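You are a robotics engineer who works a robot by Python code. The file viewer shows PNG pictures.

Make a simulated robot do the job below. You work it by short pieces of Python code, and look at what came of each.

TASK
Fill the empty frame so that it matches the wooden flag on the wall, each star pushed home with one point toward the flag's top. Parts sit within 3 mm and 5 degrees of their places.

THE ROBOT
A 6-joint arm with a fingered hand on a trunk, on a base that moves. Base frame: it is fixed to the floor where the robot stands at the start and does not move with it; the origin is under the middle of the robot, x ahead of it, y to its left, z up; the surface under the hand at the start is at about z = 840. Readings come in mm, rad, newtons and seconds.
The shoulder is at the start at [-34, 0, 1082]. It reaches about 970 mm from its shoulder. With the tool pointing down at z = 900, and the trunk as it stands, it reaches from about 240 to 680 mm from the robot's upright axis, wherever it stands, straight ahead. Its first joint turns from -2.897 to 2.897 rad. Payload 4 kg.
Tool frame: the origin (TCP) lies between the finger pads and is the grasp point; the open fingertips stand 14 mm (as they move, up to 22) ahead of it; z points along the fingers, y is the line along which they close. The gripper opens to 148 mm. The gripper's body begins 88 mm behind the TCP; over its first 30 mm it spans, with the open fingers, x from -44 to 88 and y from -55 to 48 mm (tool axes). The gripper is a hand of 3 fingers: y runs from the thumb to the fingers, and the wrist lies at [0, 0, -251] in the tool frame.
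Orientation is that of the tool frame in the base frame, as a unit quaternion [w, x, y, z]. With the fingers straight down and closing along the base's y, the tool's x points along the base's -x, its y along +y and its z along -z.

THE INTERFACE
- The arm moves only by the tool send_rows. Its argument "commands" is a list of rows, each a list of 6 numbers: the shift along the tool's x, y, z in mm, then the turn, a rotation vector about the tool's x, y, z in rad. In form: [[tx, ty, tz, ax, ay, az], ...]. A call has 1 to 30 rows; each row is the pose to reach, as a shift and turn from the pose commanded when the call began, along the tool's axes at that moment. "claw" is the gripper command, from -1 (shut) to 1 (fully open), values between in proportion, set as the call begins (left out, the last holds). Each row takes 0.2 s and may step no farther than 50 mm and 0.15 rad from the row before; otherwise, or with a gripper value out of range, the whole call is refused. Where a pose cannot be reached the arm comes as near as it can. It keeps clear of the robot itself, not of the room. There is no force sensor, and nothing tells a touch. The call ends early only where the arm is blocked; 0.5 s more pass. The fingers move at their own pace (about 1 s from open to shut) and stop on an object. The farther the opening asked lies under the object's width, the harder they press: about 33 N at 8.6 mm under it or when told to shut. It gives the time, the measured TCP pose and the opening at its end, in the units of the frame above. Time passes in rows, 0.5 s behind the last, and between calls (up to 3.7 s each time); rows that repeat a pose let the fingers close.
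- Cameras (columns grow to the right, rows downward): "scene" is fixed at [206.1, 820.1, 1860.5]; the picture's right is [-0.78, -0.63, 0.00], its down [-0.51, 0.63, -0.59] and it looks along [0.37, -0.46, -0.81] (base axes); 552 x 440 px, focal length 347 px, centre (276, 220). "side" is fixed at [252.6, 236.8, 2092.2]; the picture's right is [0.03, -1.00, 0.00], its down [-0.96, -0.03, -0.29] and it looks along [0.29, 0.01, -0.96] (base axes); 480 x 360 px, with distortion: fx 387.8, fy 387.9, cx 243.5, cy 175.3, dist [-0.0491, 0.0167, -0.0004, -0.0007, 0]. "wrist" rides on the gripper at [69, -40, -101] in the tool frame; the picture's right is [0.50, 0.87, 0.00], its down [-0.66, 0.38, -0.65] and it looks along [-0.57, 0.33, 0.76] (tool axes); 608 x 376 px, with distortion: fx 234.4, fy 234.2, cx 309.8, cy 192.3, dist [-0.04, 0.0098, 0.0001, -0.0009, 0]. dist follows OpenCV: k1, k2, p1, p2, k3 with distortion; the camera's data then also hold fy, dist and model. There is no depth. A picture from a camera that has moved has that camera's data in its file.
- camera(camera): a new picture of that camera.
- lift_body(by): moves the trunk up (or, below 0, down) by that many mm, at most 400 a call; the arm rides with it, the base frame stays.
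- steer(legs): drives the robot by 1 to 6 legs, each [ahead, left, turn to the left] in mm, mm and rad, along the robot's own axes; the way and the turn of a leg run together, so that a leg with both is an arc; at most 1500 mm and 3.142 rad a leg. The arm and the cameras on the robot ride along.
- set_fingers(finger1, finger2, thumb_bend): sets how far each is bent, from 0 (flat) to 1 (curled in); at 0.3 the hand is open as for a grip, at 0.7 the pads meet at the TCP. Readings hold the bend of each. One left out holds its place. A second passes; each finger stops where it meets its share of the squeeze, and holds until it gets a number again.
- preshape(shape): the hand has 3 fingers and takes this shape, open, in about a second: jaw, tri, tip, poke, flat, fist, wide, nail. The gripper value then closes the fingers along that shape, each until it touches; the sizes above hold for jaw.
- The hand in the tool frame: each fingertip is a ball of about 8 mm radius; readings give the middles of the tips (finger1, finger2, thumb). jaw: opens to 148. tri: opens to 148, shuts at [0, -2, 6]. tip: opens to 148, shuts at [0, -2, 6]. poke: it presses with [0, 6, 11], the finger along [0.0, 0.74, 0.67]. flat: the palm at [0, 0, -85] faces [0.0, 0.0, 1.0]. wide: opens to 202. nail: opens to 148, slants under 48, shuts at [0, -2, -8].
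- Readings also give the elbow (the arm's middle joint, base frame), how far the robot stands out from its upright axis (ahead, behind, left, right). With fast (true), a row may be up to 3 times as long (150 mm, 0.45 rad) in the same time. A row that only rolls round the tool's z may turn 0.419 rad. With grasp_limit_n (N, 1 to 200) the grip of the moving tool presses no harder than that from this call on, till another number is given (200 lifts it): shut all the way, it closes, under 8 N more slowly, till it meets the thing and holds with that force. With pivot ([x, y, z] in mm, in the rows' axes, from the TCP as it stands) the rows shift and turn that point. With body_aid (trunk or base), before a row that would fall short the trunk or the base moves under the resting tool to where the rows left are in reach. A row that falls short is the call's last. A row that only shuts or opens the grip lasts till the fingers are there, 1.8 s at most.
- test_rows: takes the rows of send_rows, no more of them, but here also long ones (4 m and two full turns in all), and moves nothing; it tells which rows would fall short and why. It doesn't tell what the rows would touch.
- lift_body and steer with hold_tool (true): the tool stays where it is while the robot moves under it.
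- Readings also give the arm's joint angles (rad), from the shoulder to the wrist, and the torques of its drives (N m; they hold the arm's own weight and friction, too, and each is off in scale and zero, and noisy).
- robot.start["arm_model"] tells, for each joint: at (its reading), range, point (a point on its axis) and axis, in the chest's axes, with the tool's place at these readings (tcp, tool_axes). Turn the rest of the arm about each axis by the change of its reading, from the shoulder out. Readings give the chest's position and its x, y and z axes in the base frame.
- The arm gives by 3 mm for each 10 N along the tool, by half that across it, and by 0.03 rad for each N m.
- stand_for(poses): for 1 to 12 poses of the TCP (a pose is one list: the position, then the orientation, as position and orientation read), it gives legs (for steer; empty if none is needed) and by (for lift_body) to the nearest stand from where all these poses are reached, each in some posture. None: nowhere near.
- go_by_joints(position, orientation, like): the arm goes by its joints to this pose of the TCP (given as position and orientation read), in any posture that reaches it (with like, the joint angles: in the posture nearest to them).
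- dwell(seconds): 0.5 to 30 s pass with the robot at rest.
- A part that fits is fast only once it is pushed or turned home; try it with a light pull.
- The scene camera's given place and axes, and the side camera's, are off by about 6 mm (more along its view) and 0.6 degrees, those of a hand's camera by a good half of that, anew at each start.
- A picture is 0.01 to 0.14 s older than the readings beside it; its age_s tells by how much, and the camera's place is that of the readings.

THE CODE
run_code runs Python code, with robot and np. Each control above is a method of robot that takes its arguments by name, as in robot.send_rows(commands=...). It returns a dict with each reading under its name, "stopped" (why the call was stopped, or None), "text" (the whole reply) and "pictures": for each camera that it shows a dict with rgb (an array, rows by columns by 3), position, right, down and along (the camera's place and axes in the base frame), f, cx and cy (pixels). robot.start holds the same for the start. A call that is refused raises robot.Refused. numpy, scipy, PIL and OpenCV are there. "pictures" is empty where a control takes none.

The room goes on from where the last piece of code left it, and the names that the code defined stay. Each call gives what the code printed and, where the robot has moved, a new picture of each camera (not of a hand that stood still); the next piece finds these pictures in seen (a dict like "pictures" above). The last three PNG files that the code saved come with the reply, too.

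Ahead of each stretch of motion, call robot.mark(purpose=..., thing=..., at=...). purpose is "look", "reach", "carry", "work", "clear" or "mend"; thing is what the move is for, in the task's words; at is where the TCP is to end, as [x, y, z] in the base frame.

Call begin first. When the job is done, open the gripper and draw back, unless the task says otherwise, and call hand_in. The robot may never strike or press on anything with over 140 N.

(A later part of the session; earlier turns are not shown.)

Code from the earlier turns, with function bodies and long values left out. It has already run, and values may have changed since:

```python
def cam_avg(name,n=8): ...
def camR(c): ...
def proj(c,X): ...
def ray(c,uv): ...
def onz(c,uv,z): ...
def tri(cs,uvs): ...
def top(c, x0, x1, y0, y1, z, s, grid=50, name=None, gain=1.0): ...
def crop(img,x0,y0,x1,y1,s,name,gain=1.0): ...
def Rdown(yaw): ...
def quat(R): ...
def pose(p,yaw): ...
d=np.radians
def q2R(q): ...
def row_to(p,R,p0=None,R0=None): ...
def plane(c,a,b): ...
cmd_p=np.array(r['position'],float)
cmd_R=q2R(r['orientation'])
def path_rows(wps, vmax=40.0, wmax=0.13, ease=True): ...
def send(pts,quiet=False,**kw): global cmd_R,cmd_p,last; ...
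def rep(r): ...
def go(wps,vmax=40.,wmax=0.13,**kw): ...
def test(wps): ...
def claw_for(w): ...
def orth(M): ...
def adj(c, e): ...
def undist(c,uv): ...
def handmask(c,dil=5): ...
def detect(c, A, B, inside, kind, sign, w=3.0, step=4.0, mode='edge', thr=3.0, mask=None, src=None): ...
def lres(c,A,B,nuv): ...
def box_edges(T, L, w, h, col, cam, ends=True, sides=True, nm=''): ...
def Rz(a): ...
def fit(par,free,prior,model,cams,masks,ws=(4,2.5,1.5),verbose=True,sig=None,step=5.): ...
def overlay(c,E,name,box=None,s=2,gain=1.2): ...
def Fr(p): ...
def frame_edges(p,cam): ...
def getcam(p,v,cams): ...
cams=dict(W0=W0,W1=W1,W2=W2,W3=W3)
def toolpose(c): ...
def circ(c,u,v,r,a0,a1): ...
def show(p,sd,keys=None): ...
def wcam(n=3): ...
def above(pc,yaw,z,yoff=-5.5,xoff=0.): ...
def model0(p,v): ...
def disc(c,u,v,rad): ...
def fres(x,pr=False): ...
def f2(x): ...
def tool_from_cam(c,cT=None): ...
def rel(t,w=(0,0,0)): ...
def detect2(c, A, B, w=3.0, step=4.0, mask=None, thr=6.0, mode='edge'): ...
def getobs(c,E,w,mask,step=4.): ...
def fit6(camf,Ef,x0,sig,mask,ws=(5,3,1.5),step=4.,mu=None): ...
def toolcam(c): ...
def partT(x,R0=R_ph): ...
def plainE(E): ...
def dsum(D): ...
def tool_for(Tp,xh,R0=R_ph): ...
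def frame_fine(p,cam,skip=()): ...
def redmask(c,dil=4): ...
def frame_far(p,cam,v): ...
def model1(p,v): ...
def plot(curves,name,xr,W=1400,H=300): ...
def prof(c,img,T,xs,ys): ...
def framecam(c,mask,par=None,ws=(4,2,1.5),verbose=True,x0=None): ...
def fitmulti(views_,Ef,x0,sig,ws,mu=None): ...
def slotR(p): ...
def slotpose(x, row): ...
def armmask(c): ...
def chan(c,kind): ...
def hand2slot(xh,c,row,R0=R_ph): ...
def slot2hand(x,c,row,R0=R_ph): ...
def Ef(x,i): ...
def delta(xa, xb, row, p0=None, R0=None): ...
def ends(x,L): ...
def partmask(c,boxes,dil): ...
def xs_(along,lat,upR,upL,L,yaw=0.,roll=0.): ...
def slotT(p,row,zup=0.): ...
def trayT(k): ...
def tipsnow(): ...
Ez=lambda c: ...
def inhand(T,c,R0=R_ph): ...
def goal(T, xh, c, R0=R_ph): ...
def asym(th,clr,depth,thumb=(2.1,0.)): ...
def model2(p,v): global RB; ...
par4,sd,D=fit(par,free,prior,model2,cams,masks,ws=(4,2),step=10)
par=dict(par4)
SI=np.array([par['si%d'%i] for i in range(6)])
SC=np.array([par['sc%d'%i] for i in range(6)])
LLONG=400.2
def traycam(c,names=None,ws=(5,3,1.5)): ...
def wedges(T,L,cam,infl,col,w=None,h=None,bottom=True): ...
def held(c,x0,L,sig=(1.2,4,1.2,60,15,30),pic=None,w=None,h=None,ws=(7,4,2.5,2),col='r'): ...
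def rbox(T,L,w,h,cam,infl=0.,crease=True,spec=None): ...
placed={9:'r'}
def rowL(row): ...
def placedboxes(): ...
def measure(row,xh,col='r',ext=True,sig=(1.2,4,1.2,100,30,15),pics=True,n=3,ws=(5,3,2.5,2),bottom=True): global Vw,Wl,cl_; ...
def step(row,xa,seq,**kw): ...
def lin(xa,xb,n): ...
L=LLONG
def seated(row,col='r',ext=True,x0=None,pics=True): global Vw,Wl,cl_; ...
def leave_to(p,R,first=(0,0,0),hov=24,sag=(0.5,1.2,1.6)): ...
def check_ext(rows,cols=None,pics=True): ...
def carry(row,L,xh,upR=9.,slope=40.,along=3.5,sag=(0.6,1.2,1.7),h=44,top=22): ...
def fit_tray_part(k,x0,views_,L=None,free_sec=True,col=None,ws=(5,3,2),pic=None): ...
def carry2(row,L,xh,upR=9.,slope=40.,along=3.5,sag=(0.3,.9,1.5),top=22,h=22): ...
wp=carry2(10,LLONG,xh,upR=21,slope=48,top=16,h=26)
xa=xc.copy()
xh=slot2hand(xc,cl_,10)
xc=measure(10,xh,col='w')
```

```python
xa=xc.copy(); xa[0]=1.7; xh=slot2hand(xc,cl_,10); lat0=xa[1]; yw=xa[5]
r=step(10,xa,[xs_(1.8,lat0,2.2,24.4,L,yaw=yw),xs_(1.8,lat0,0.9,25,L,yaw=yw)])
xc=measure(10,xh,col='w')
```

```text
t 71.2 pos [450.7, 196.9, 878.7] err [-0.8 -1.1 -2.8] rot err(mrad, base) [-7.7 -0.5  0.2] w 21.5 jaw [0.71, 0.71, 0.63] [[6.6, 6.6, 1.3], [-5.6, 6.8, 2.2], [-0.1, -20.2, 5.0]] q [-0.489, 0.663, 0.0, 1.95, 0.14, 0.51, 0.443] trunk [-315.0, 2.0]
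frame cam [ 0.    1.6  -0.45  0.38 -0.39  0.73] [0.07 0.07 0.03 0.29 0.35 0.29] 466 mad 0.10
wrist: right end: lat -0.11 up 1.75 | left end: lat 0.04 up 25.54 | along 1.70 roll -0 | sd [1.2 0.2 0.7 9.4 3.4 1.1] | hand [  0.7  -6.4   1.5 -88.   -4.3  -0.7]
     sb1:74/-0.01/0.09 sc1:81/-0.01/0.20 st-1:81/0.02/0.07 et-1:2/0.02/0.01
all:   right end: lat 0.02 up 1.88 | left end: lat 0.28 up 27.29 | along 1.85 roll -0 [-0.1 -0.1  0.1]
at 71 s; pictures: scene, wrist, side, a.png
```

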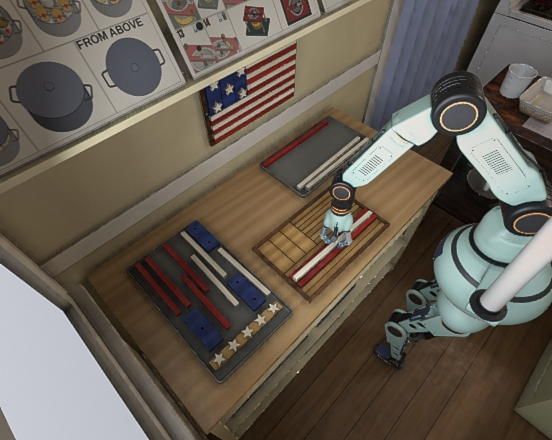

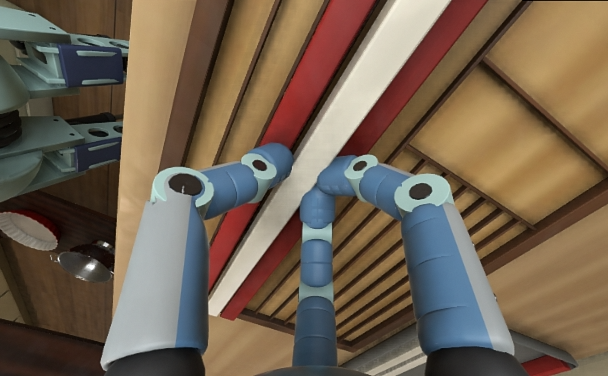

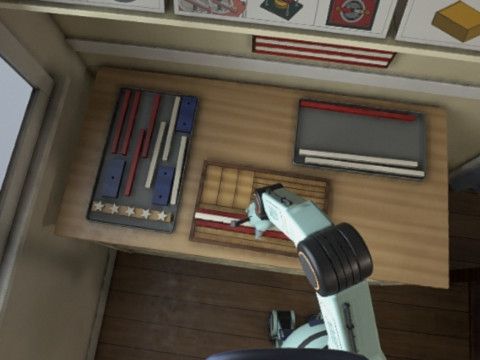

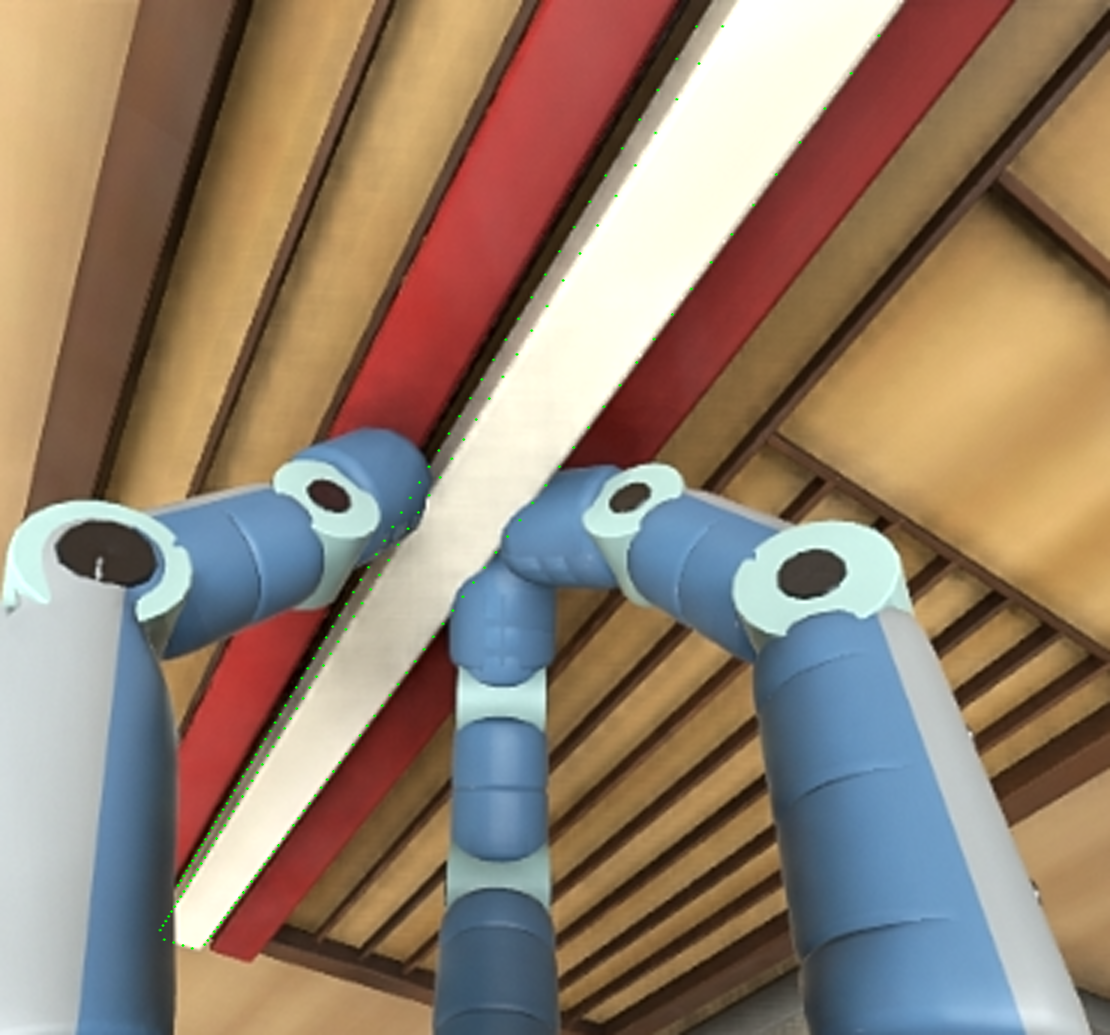

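```python
xa=xc.copy(); xh=slot2hand(xc,cl_,10)
x1=xa.copy(); x1[0]=-1.3; x1[2]+=0.3
r=step(10,xa,[(xa+x1)/2,x1])
xc=measure(10,xh,col='w')
```

```text
t 71.9 pos [452.2, 193.9, 880.4] err [ 1.1 -1.1 -1.4] rot err(mrad, base) [-7.7 -0.5  0.2] w 21.5 jaw [0.71, 0.71, 0.63] [[6.6, 6.6, 1.3], [-5.6, 6.8, 2.2], [-0.1, -20.2, 5.0]] q [-0.483, 0.661, 0.0, 1.953, 0.141, 0.508, 0.435] trunk [-315.0, 2.0]
frame cam [-0.11  1.09  0.    1.7  -0.31 -0.58] [0.07 0.08 0.03 0.29 0.35 0.29] 469 mad 0.09
wrist: right end: lat -0.10 up 1.52 | left end: lat -1.42 up 25.81 | along -1.09 roll -0 | sd [1.2 0.2 0.7 9.4 3.4 1.1] | hand [  0.9  -6.4   1.5 -87.8  -3.5   3.1]
     sb1:76/-0.00/0.09 sc1:83/0.03/0.24 st-1:81/0.03/0.06 et-1:2/0.02/0.07
all:   right end: lat 0.00 up 1.72 | left end: lat -1.16 up 27.44 | along -0.84 roll -0 [-0.1 -0.1  0.1]
at 72 s; pictures: scene, wrist, side, a.png
```

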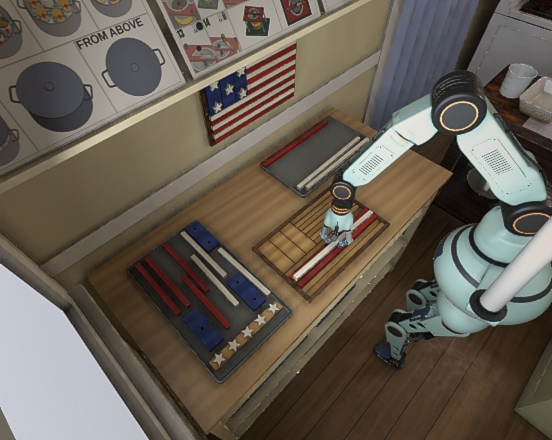

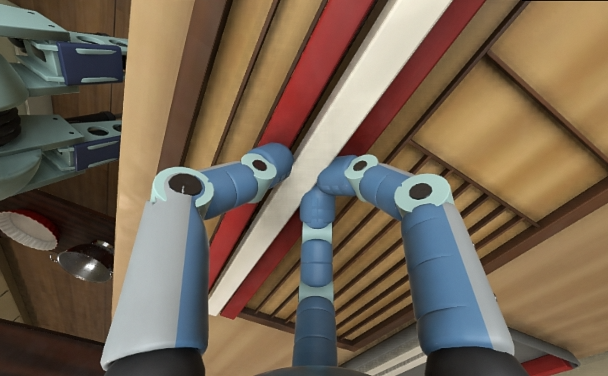

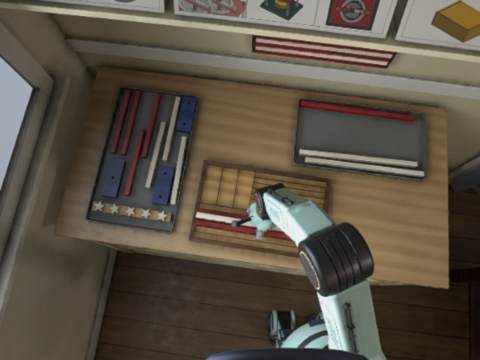

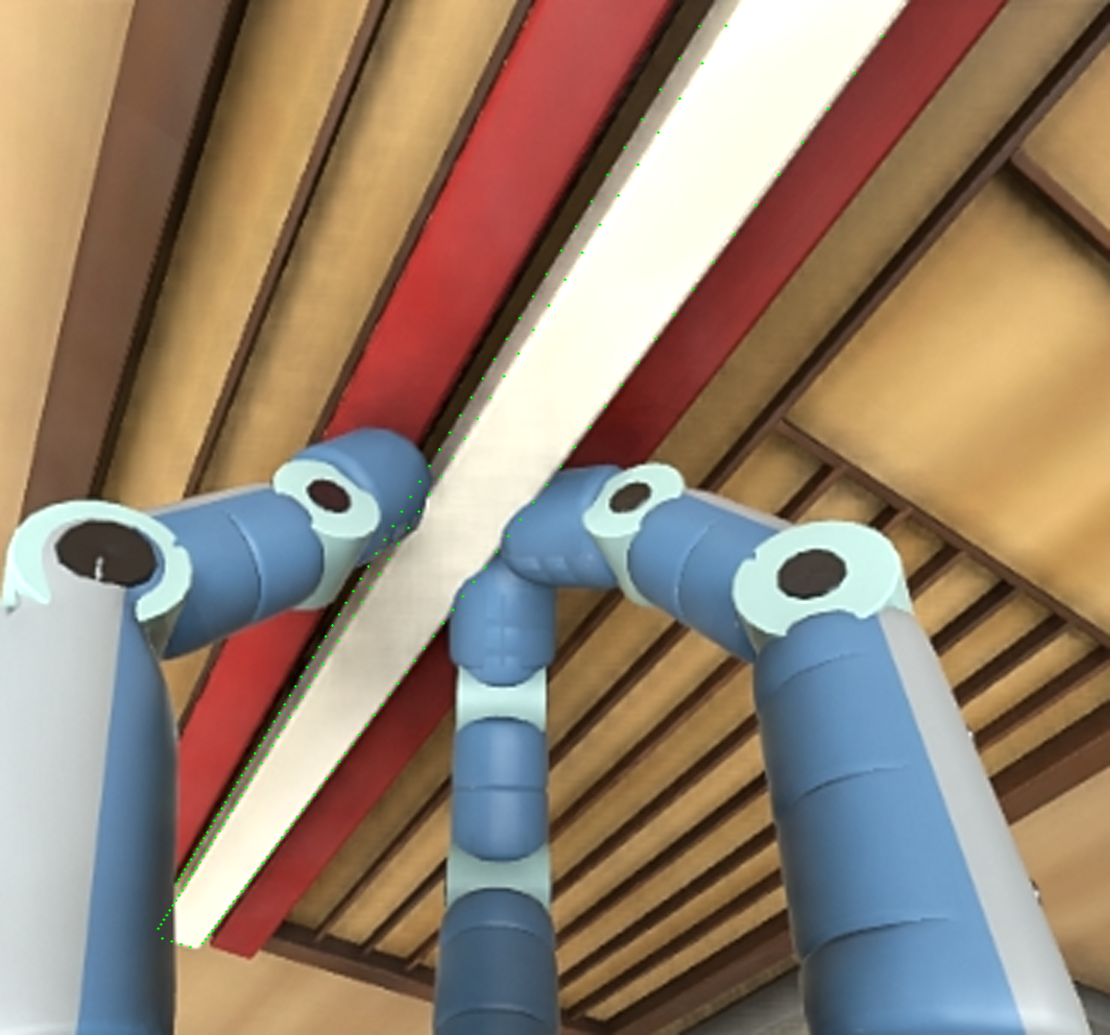

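```python
xa=xc.copy(); xh=slot2hand(xc,cl_,10)
x1=xa.copy(); x1[1]+=1.0; x1[2]-=1.0; x1[0]-=.2
r=step(10,xa,[x1])
xc=measure(10,xh,col='w',ext=False,pics=False)
robot.mark(purpose='clear',thing='long white stripe',at=[float(v) for v in cmd_p+[0,0,25]])
r=send([(cmd_p,cmd_R)],claw=claw_for(32))
xs=seated(10,col='w')
```

```text
t 72.4 pos [451.2, 195.5, 880.5] err [ 1.1  0.6 -0.3] rot err(mrad, base) [-7.7 -0.5  0.2] w 21.8 jaw [0.71, 0.71, 0.63] [[7.4, 8.1, 2.3], [-5.7, 7.5, 1.7], [-0.2, -19.2, 5.6]] q [-0.485, 0.66, 0.0, 1.96, 0.141, 0.503, 0.436] trunk [-315.0, 2.0]
frame cam [-0.36 -0.31  0.88  0.54 -0.73  2.06] [0.07 0.08 0.03 0.29 0.36 0.29] 470 mad 0.10
wrist: right end: lat -0.24 up 1.52 | left end: lat 1.17 up 25.38 | along -1.03 roll 10 | sd [1.2 0.2 0.7 9.4 3.4 1.1] | hand [  1.1  -6.1   1.4 -76.6  -5.   -3.9]
     sb1:75/-0.01/0.10 sc1:82/0.00/0.22 st-1:81/0.03/0.07 et-1:2/0.02/0.02
t 73.4 pos [448.8, 193.7, 880.9] err [-1.3 -1.2  0.1] rot err(mrad, base) [-6.2  0.8  0.2] w 31.9 jaw [0.68, 0.69, 0.6] [[10.9, 10.5, 2.1], [-8.2, 10.4, 1.8], [0.1, -23.2, 4.2]] q [-0.483, 0.66, 0.0, 1.96, 0.141, 0.503, 0.436] trunk [-315.0, 2.0]
frame cam [ 0.09  0.51  0.46 -0.35 -1.16  0.09] [0.07 0.08 0.03 0.29 0.36 0.3 ] 473 mad 0.11
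wrist: right end: lat 0.01 up -0.01 | left end: lat 0.28 up -0.99 | along -0.02 roll 1 | sd [ 0.6  0.2  0.9 25.1  4.6  1.4]
     sc1:88/0.05/0.19 st-1:92/0.01/0.06 et-1:3/-0.02/0.00
all:   right end: lat 0.38 up 0.51 | left end: lat 0.44 up 0.25 | along 0.22 roll -120 [-0.2 -1.6  0.1]
at 73 s; pictures: scene, wrist, side, a.png
```

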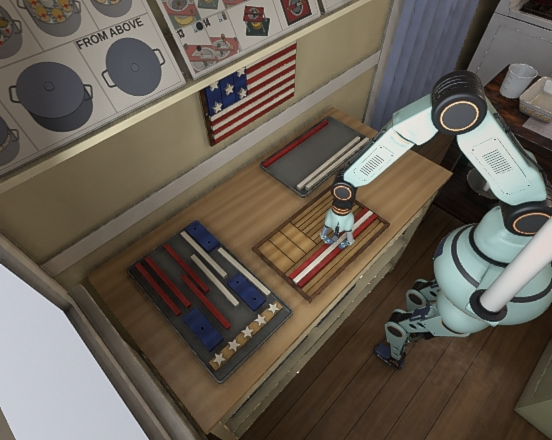

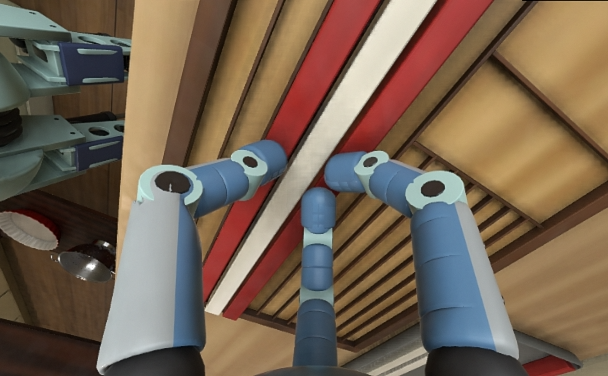

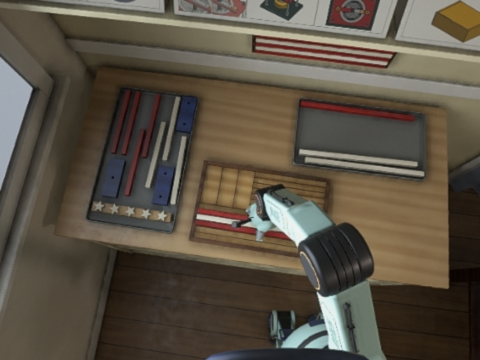

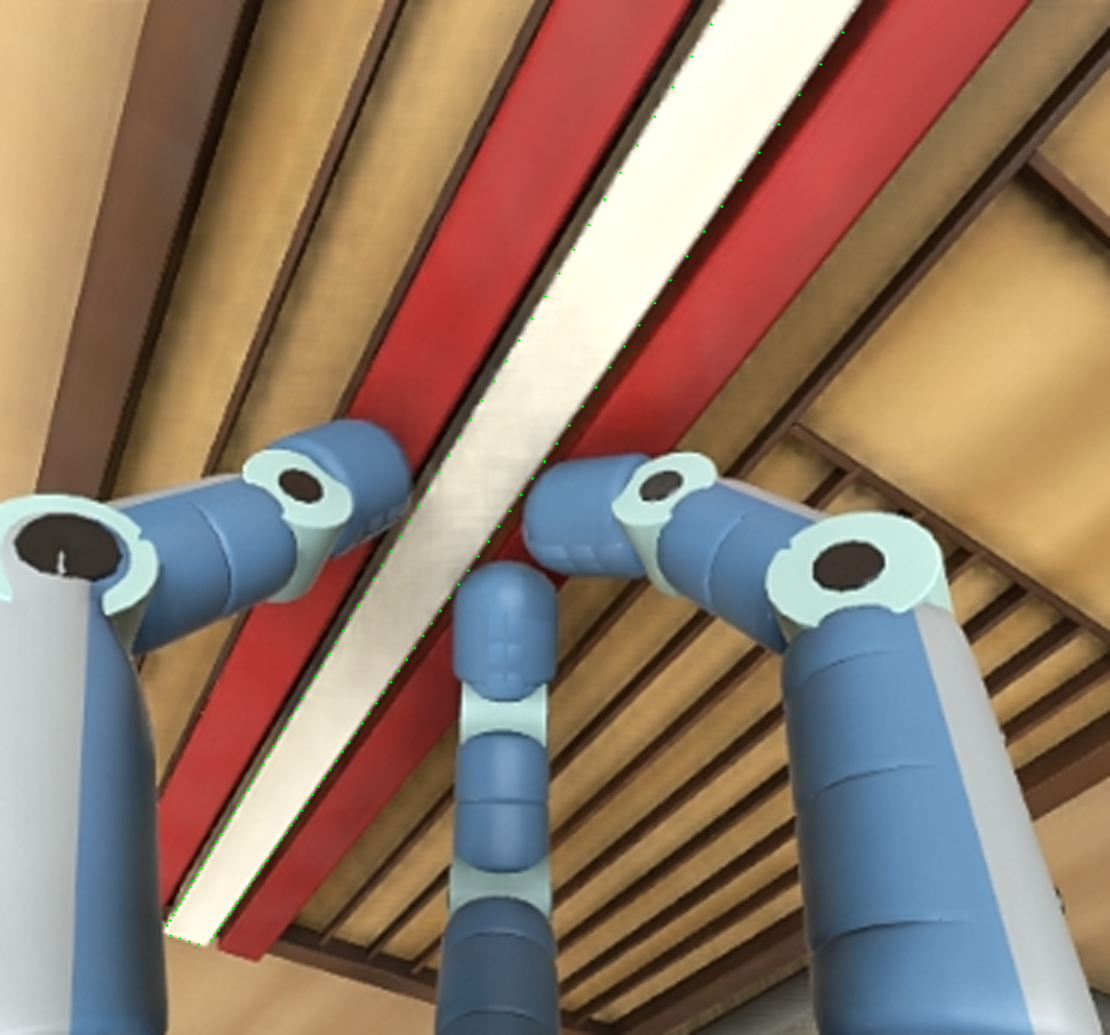

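```python
placed[10]='w'; intray=['R1','W2','W3']
for t in (15,16,17,18,19):
    xg=asym(d(t),2.,7.5,thumb=(2.9,-.4)); p,R=tool_for(trayT('R1'),xg); print(t,p.round(),end=' '); test([(p+[-100,50,50],R),(p+[0,0,25],R),(p,R)])
ys=np.arange(-40,12,.1); cur=[]
Tn=(np.array([par4['R1x'],par4['R1y'],par4['zt']]),Rz(d(par4['R1a']+180)))
for v,xr in(('W3',(50,75)),('W4',(60,80)),('W8',(50,75)),('W2',(50,75)),('S0',(50,75)),('W2',(-75,-50)),('S0',(-75,-50))):
    c=getcam(par,v,cams); cl=Tn[1].T@(c['position']-Tn[0])
    cur.append(('%s cam %s %s'%(v,cl.round(1),xr),ys,prof(c,cams[v]['rgb']*1.6,Tn,np.linspace(*xr,30),ys)))
plot(cur,'a.png',(-40,12),H=170)
```

```text
15 [ 840. -138.  852.] would fall short: row 2, 3 (row 2: the arm is stretched; short by 11.0 mm and 0.0 rad; no clear posture reaches the last pose from here; it does with the base 100.0 mm ahead and 0.0 to the left; it does with the tool turned by [-0.052, -0.524, 0.0] rad about the base axes; with body_aid the robot looks for a place from which the rows are in reach)
16 [ 840. -138.  851.] would fall short: row 2, 3 (row 2: the arm is stretched; short by 7.0 mm and 0.0 rad; no clear posture reaches the last pose from here; it does with the base 100.0 mm ahead and 0.0 to the left; it does with the tool turned by [-0.052, -0.524, 0.0] rad about the base axes; with body_aid the robot looks for a place from which the rows are in reach)
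17 [ 840. -138.  851.] would fall short: row 3 (row 3: the arm is stretched; short by 25.0 mm and 0.0 rad; no clear posture reaches the last pose from here; it does with the base 100.0 mm ahead and 0.0 to the left; it does with the tool turned by [-0.035, -0.262, 0.0] rad about the base axes; with body_aid the robot looks for a place from which the rows are in reach)
18 [ 840. -138.  851.] every row is in reach
19 [ 840. -138.  851.] every row is in reach
at 73 s; pictures: scene, wrist, side, a.png
```

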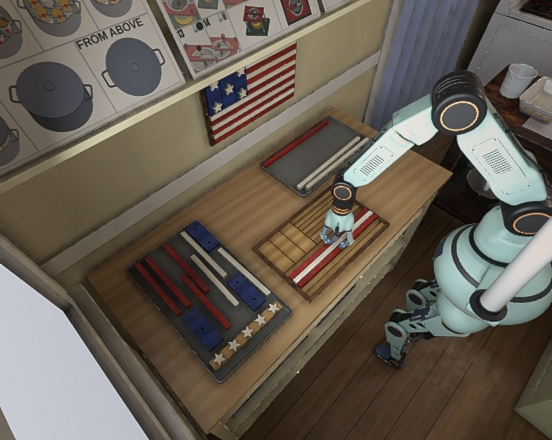

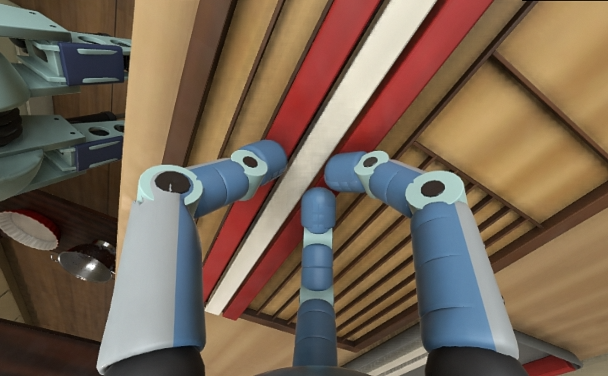

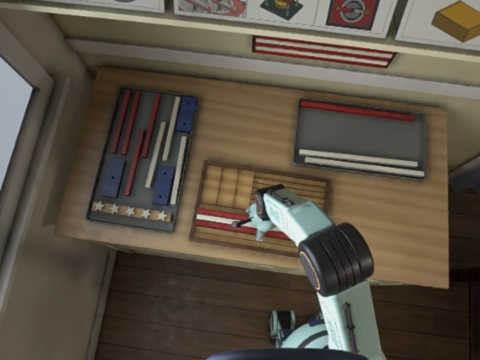

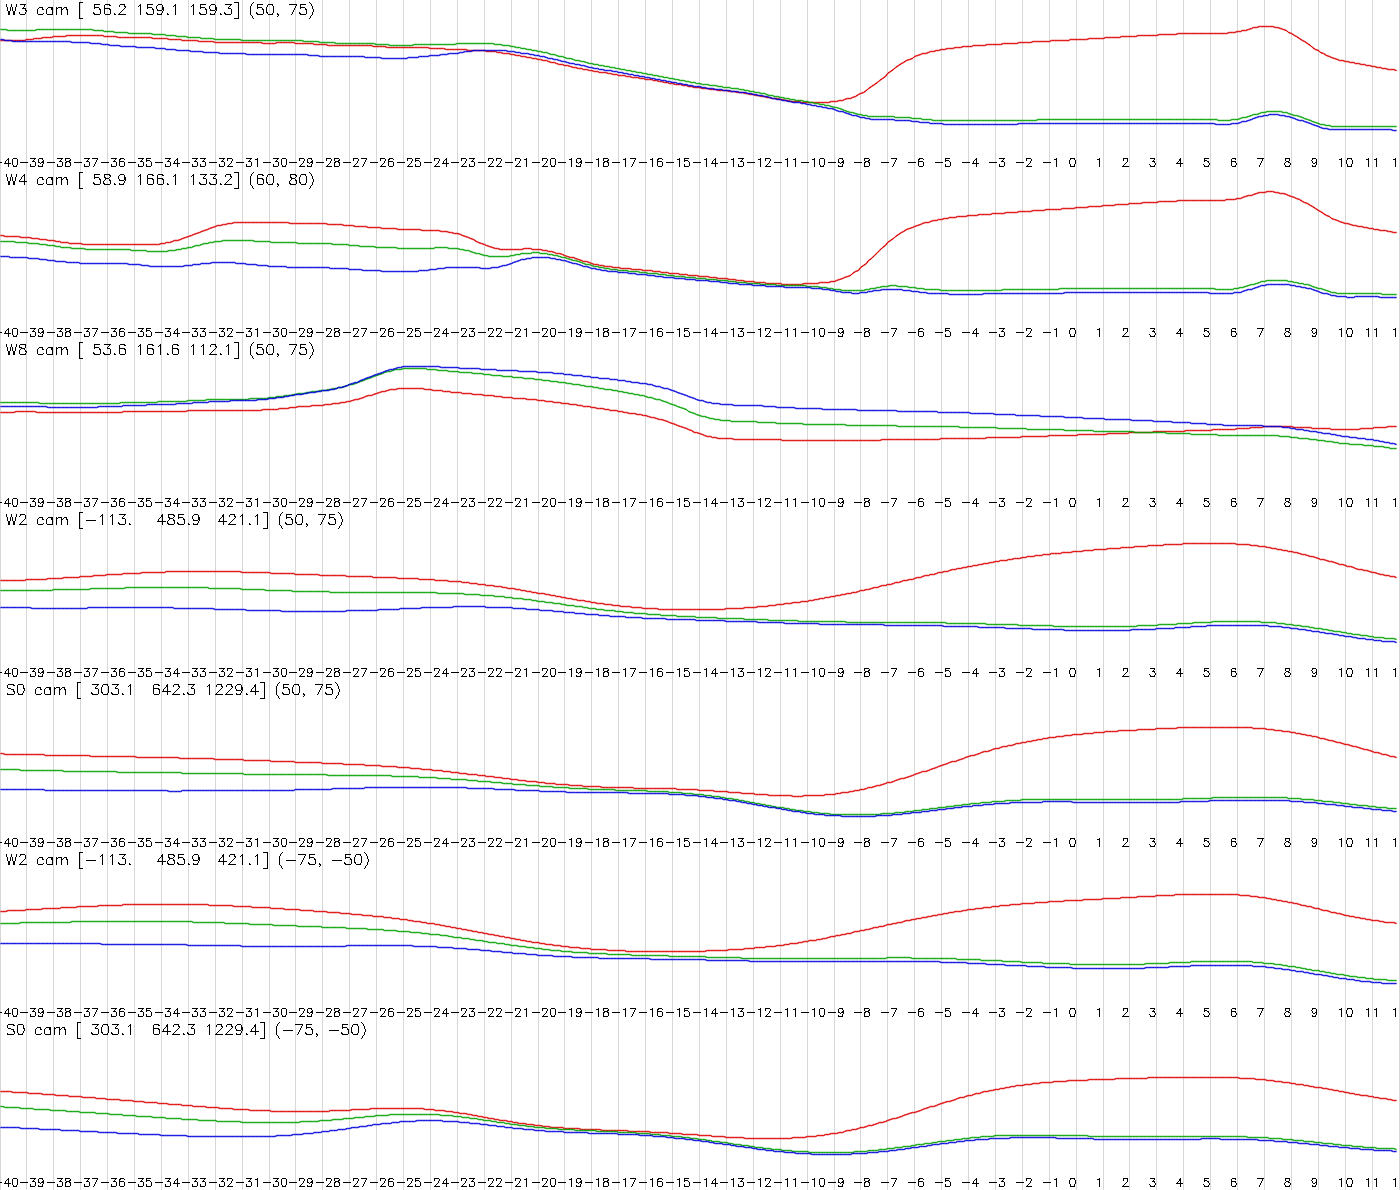

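```python
xg=asym(d(19),2.,7.5,thumb=(2.9,-.4)); p,R=tool_for(trayT('R1'),xg)
wp=leave_to(p,R,hov=32,sag=(1,.8,1.2))[1:]; test(wp)
robot.mark(purpose='reach',thing='long red stripe',at=[float(v) for v in p])
r=go(wp)
r=robot.set_fingers(finger1=0.33,finger2=0.33,thumb_bend=0.76); rep(r)
```

```text
every row is in reach
t 77.1 pos [839.7, -138.9, 884.3] err [-1.2 -1.5 -0.2] rot err(mrad, base) [-2.8  3.1  1.4] w 31.0 jaw [0.62, 0.62, 0.62] [[20.4, 11.9, 6.4], [-19.5, 12.8, 4.9], [0.0, -23.6, 6.4]] q [0.105, 1.342, 0.0, 0.463, 0.021, 0.939, -0.045] trunk [-315.0, 2.0]
t 78.3 pos [839.9, -138.6, 884.3] err [-1.  -1.2 -0.2] rot err(mrad, base) [-2.8  3.1  1.4] w 43.2 fingers [0.42, 0.42, 0.78] [[52.1, 28.5, 8.9], [-51.1, 29.4, 9.0], [-0.1, 3.0, -0.1]] q [0.105, 1.34, 0.0, 0.466, 0.019, 0.935, -0.045] trunk [-315.0, 2.0]
at 78 s; pictures: scene, wrist, side
```

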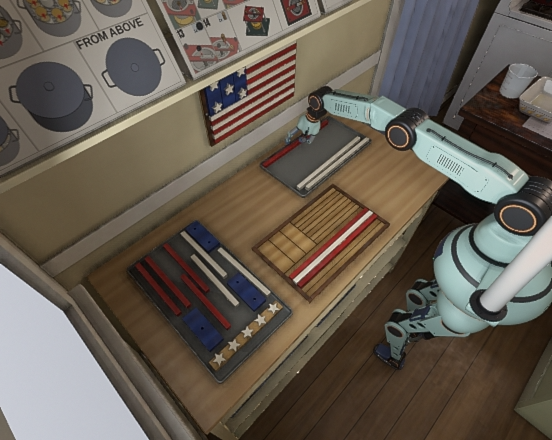

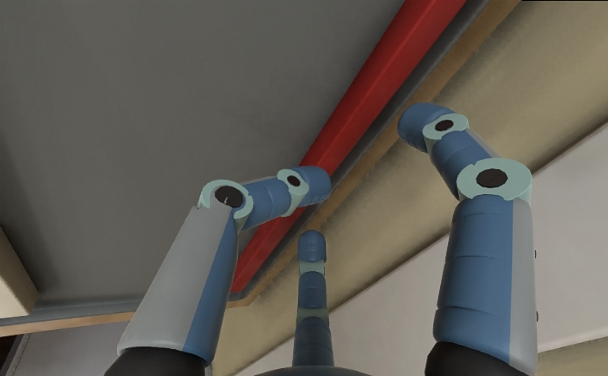

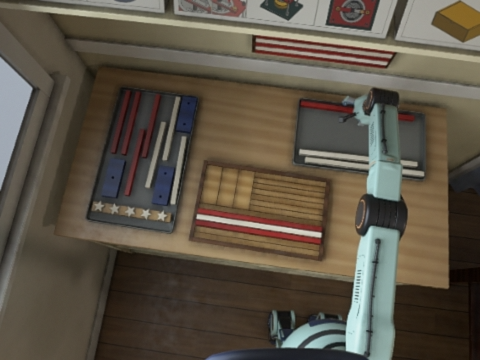

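```python
Wt=wcam(4); print(tipsnow().round(1)); ct=traycam(Wt,['R1','W2','W3']); print(inhand(trayT('R1'),ct).round(1))
xh_=held(Wt,inhand(trayT('R1'),ct),LLONG,pic='a.png')
```

```text
[[ 50.1  27.9  10.2]
 [-53.4  29.4  10.7]
 [ -1.3   2.    1.2]]
tray cam [-2.53  0.3   0.68  2.02  0.75  0.28] [0.39 0.37 0.3  1.16 1.09 0.85] 104 mad 0.28
[  2.6  12.2  28.  327.8  -0.2   1.3]
in hand [  2.6  12.2  28.2 315.8  -1.5   0.8  -0. ] [ 1.2  0.3  0.8 10.5  3.8  2.4  0.1] sb1:59/0.01/0.05 sc1:70/-0.01/0.15 st-1:81/-0.00/0.12 et-1:3/0.06/0.27
at 78 s; pictures: scene, wrist, side, a.png
```

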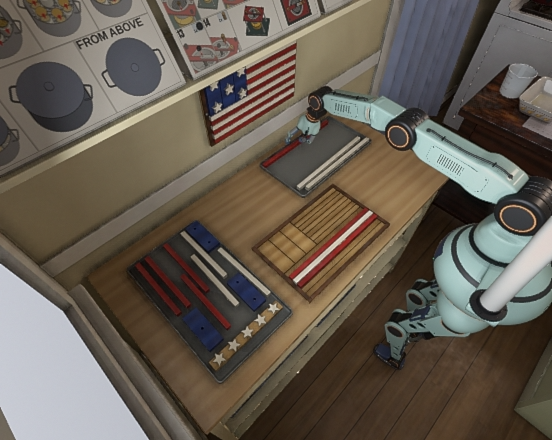

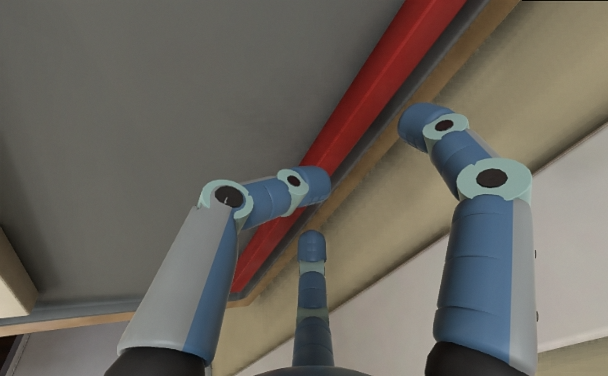

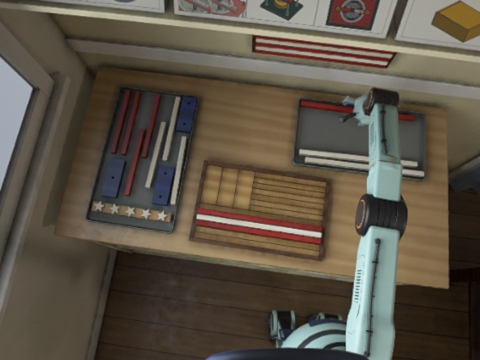

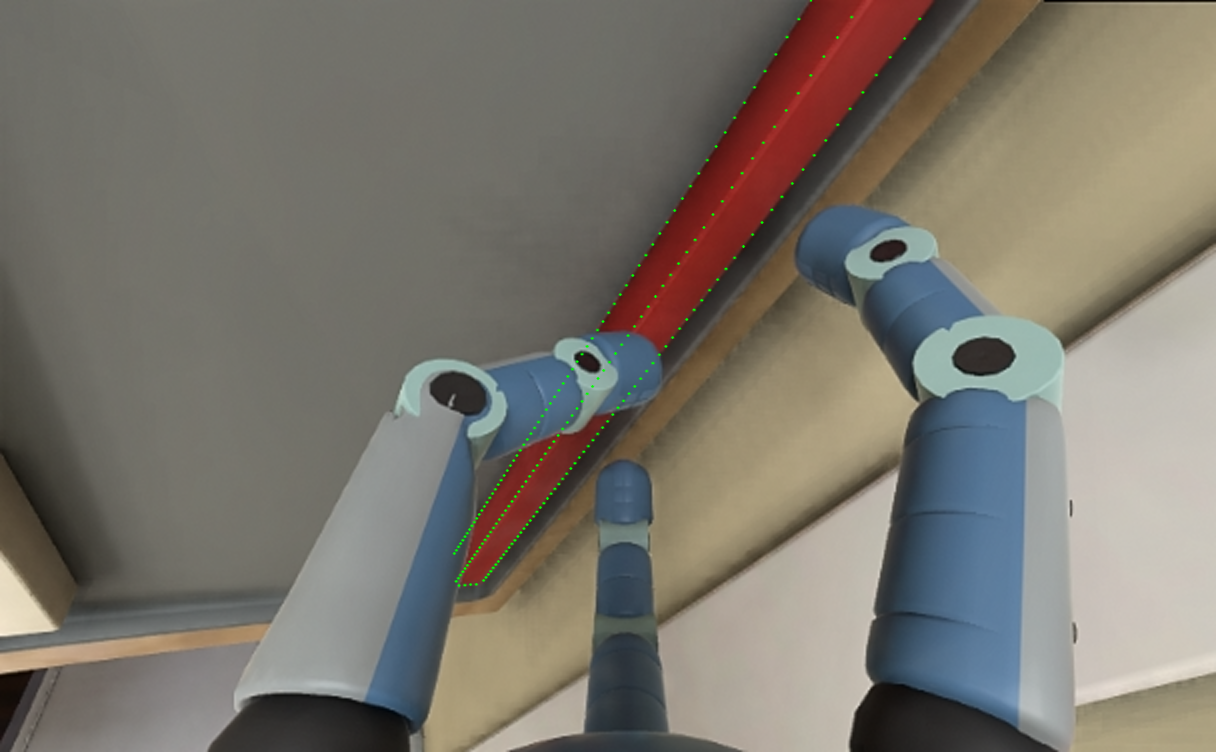

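```python
xg=asym(d(19),2.,7.0,thumb=(2.9,-.4)); pg,Rg=goal(trayT('R1'),xg,ct); print((pg-cmd_p).round(1))
r=go([(pg+[0,0,15],Rg,5)])
Wt=wcam(3); print(tipsnow().round(1)); ct=traycam(Wt,['R1','W2','W3']); print(inhand(trayT('R1'),ct).round(1))
xh_=held(Wt,inhand(trayT('R1'),ct),LLONG,pic='a.png')
```

```text
[  0.3   2.6 -30.9]
t 79.5 pos [839.5, -136.6, 867.5] err [-1.7 -1.8 -1.1] rot err(mrad, base) [-2.4  6.9  2.7] w 60.0 fingers [0.33, 0.33, 0.77] [[65.8, 37.6, 5.6], [-65.7, 37.7, 6.6], [-0.1, 3.0, -0.1]] q [0.101, 1.382, 0.0, 0.422, 0.019, 0.935, -0.042] trunk [-315.0, 2.0]
[[ 64.5  37.4   7.3]
 [-67.3  37.4   7.3]
 [ -0.8   2.6   1.5]]
tray cam [-3.12  0.19  0.54  3.17  1.   -1.3 ] [0.34 0.37 0.33 1.19 0.98 0.75] 119 mad 0.16
[  0.6  17.   13.4 328.3  -1.    2.1]
in hand [  0.6  16.8  13.3 313.2  -0.2   0.5   0. ] [1.2 0.3 0.7 9.4 3.2 2.3 0.1] sb1:69/0.00/0.06 sc1:76/-0.03/0.12 st-1:98/-0.02/0.19 et-1:3/-0.00/0.02
at 80 s; pictures: scene, wrist, side, a.png
```

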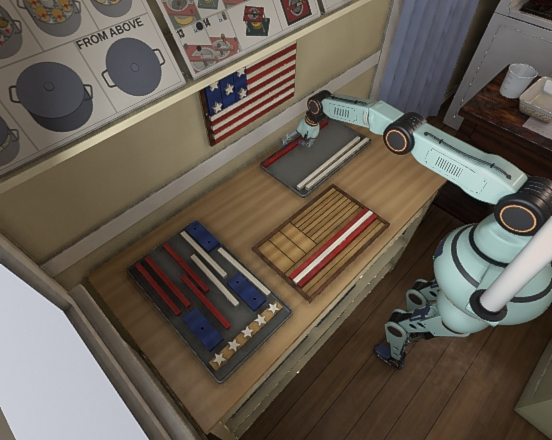

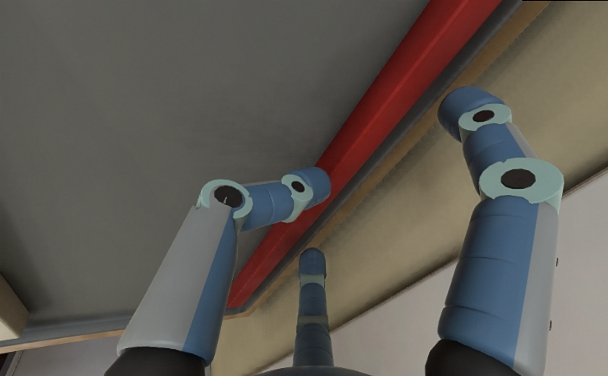

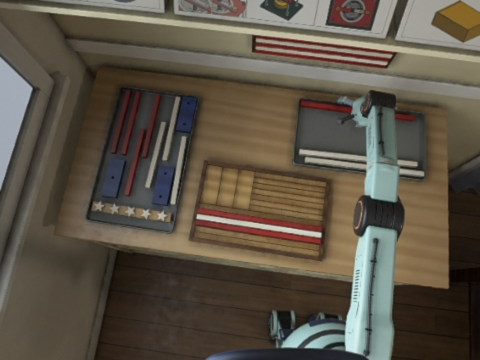

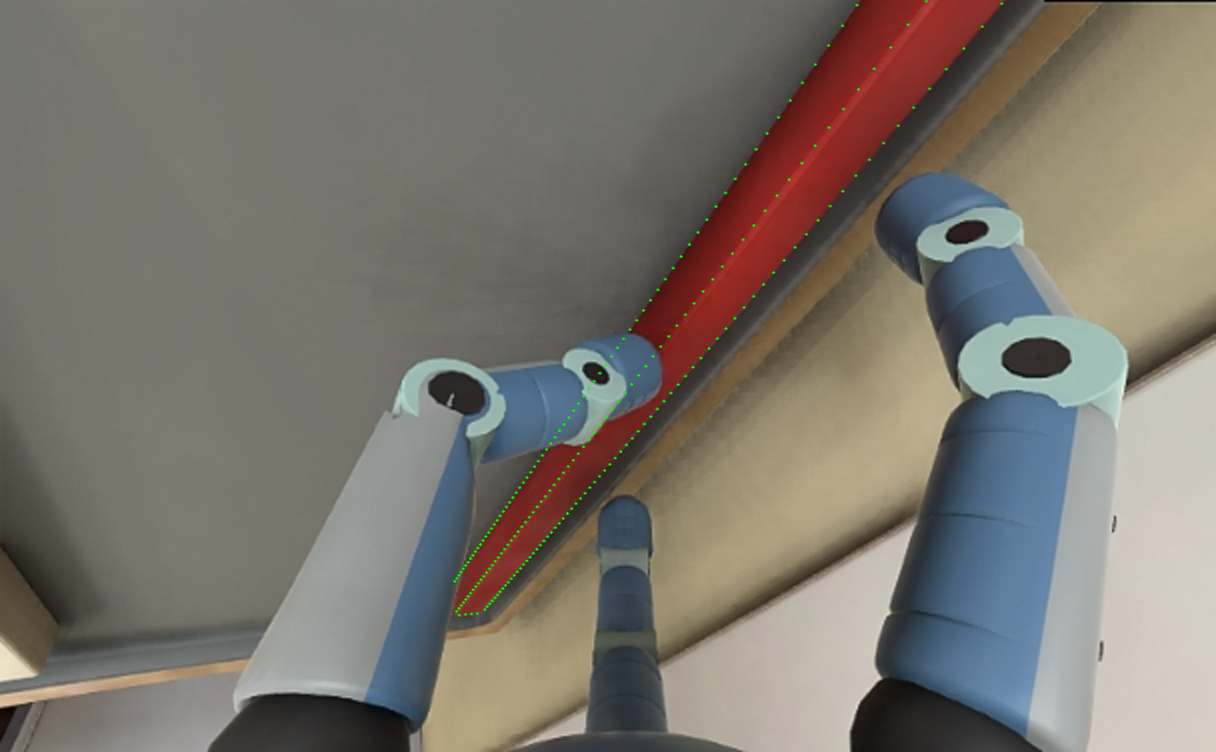

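```python
pg,Rg=goal(trayT('R1'),xg,ct); print((pg-cmd_p).round(1))
T1=(np.array([840.,-139.8,par['zt']]),Rz(d(180-96.)))
p1,R1_=goal(T1,asym(d(14.5),3.8,6.8,thumb=(2.9,-.4)),ct)
T2=(np.array([774.,-135.5,par['zt']]),Rz(d(180-95.)))
p2,R2=goal(T2,np.array([0,37.7-15.6,1.8,0,0,0]),ct)
wp=[(pg+[0,0,5],Rg,10),(pg,Rg,5),(p1,R1_,7),(p2,R2,12)]
t=test(wp)
if 'every' in t['text']:
    robot.mark(purpose='work',thing='long red stripe',at=[float(v) for v in p2])
    r=go(wp,wmax=.05)
    Wt=wcam(2); xh_=held(Wt,[0,22,1.8,0,0,0],LLONG,pic='a.png',ws=(10,6,3,2))
```

```text
[ -0.2   0.7 -15.6]
every row is in reach
t 82.6 pos [752.1, -129.7, 862.0] err [-1.  -0.2 -1.2] rot err(mrad, base) [-2.2  0.1  1.3] w 60.4 fingers [0.33, 0.33, 0.76] [[65.8, 37.6, 5.6], [-65.7, 37.7, 6.6], [-0.1, 3.0, -0.1]] q [0.106, 1.281, 0.0, 0.614, 0.005, 1.168, -0.063] trunk [-315.0, 2.0]
in hand [ 0.2 23.1  2.7 10.1 -4.4  2.5 -0. ] [ 1.2  0.4  0.6 10.   3.2  2.1  0.1] sb1:86/0.00/0.06 sc1:101/0.02/0.55 st-1:102/-0.07/0.30 et-1:3/-0.01/0.04
at 83 s; pictures: scene, wrist, side, a.png
```

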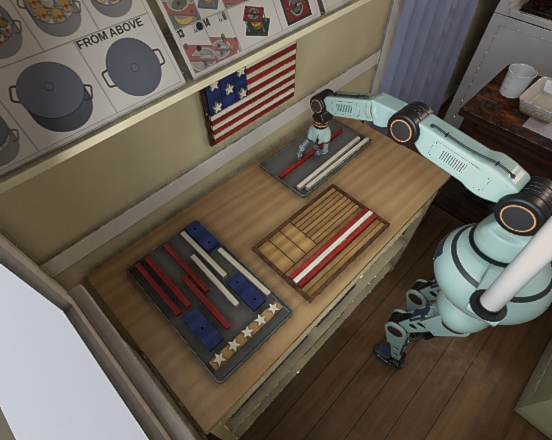

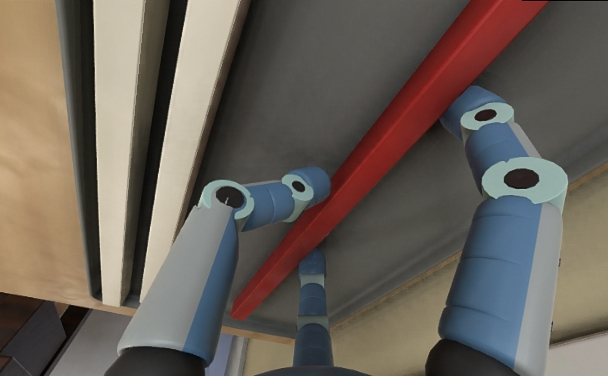

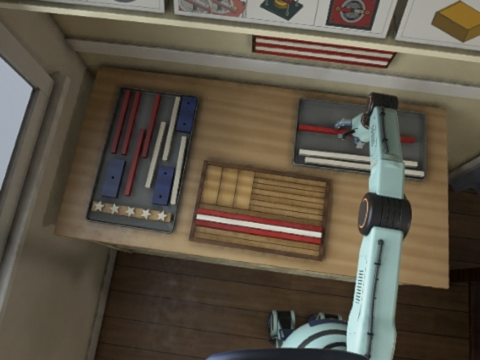

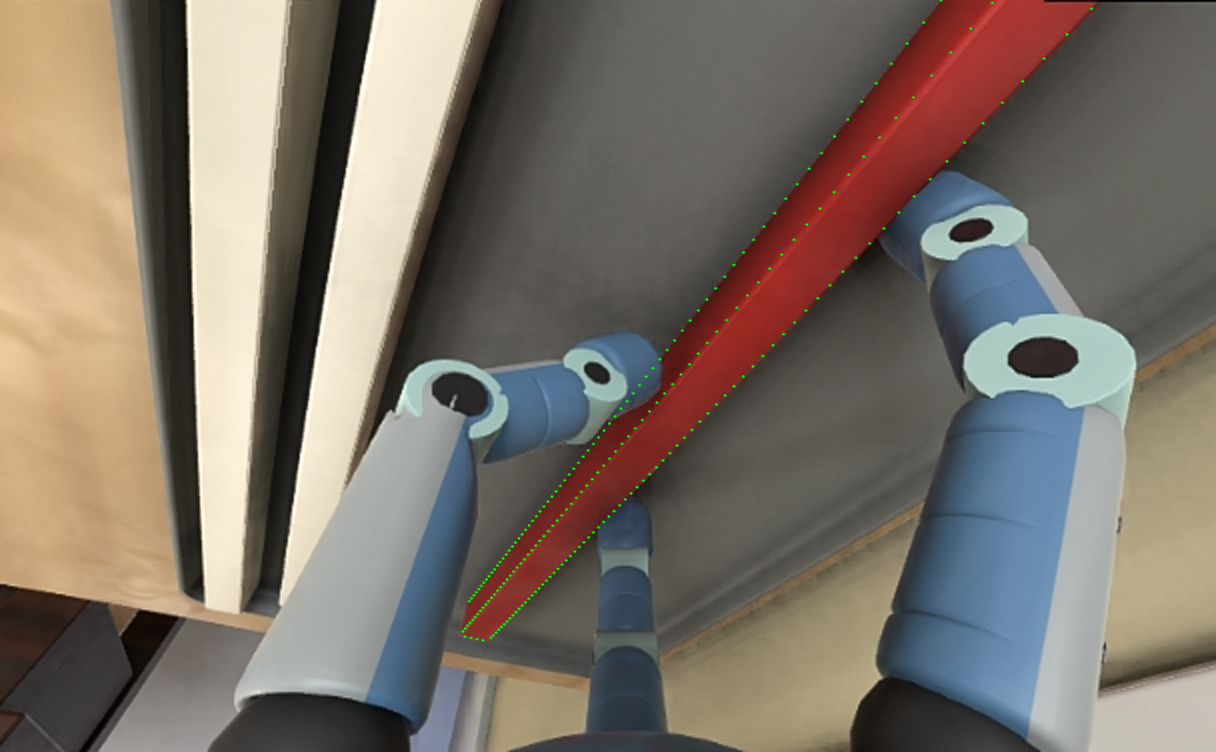

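```python
robot.mark(purpose='reach',thing='long red stripe',at=[float(v) for v in cmd_p])
r=robot.set_fingers(finger1=0.62,finger2=0.62,thumb_bend=0.61); rep(r)
for i in range(4): robot.camera(camera='wrist')
print(tipsnow().round(1))
```

```text
t 83.8 pos [752.2, -129.9, 862.1] err [-0.9 -0.4 -1.1] rot err(mrad, base) [-2.2  0.1  1.3] w 41.8 fingers [0.52, 0.52, 0.61] [[34.8, 19.4, 9.3], [-34.7, 19.5, 9.0], [0.3, -24.1, 5.4]] q [0.106, 1.283, 0.0, 0.611, 0.005, 1.169, -0.063] trunk [-315.0, 2.0]
[[ 18.7  12.2   7.2]
 [-20.5  11.8   7.3]
 [ -0.7 -24.2   7. ]]
at 84 s; pictures: scene, wrist, side
```

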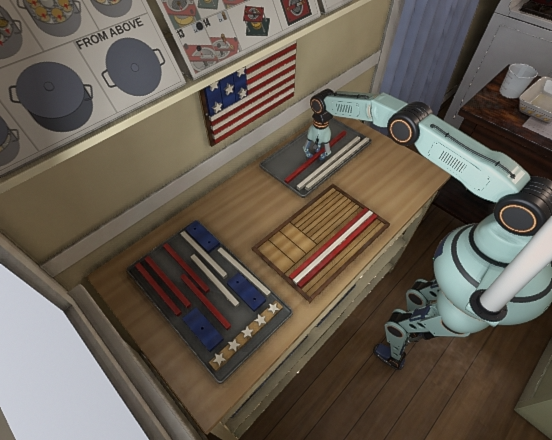

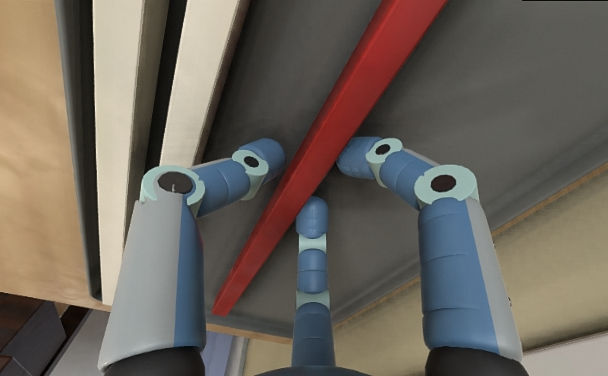

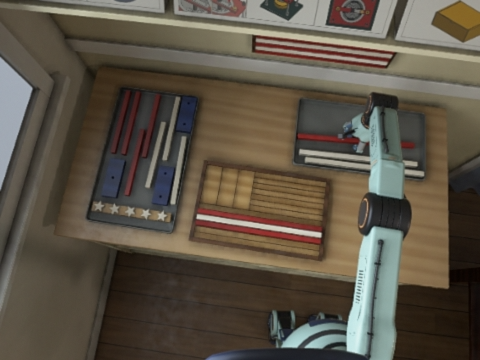

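```python
print(tipsnow().round(1))
Wt=wcam(3); St,Ct=cam_avg('side',5),cam_avg('scene',5); ct=traycam(Wt,['W2','W3'])
Vx=[(ct,handmask(Wt,1),1,4,.3),(adj(Ct,SC),armmask(Ct),.5,2,.2),(adj(St,SI),armmask(St),.5,2,.2)]
x=fit_tray_part('R1',[749,-132,d(85)*1000],Vx,free_sec=False,pic='a.png',ws=(12,6,3,2))
par.update(R1x=x[0],R1y=x[1],R1a=np.degrees(x[2]/1000)-180)
xh=inhand(trayT('R1'),ct); print(xh.round(1)); xh_=held(Wt,xh,LLONG)
```

```text
[[ 18.7  12.2   7.2]
 [-20.5  11.8   7.3]
 [ -0.7 -24.2   7. ]]
tray cam [-0.45 -1.4   0.86  2.59 -0.04 -0.33] [0.45 0.68 0.58 2.1  1.11 1.77] 100 mad 0.10
R1 [ 748.8  -129.63 1514.75   -0.     -0.     -0.  ] [0.05 0.43 0.7  0.01 0.01 0.3 ] ['sb1:83/0.05/0.08 sc1:88/0.23/0.36 st-1:81/-0.45/0.60 et-1:3/0.79/0.02', 'st-1:21/0.01/0.06 et-1:2/-0.05/0.11', 'st-1:24/0.08/0.04 et-1:2/-0.08/0.00']
[ -0.6  -4.2   1.4   6.1   1.  -34.5]
in hand [ -0.4  -3.6   3.5  16.2  -7.1 -33.1  -0.1] [ 1.2  0.2  0.7 10.   3.5  1.3  0.1] sb1:83/0.01/0.10 sc1:88/0.22/0.45 st-1:92/-0.10/0.27 et-1:3/0.02/0.01
at 84 s; pictures: scene, wrist, side, a.png
```

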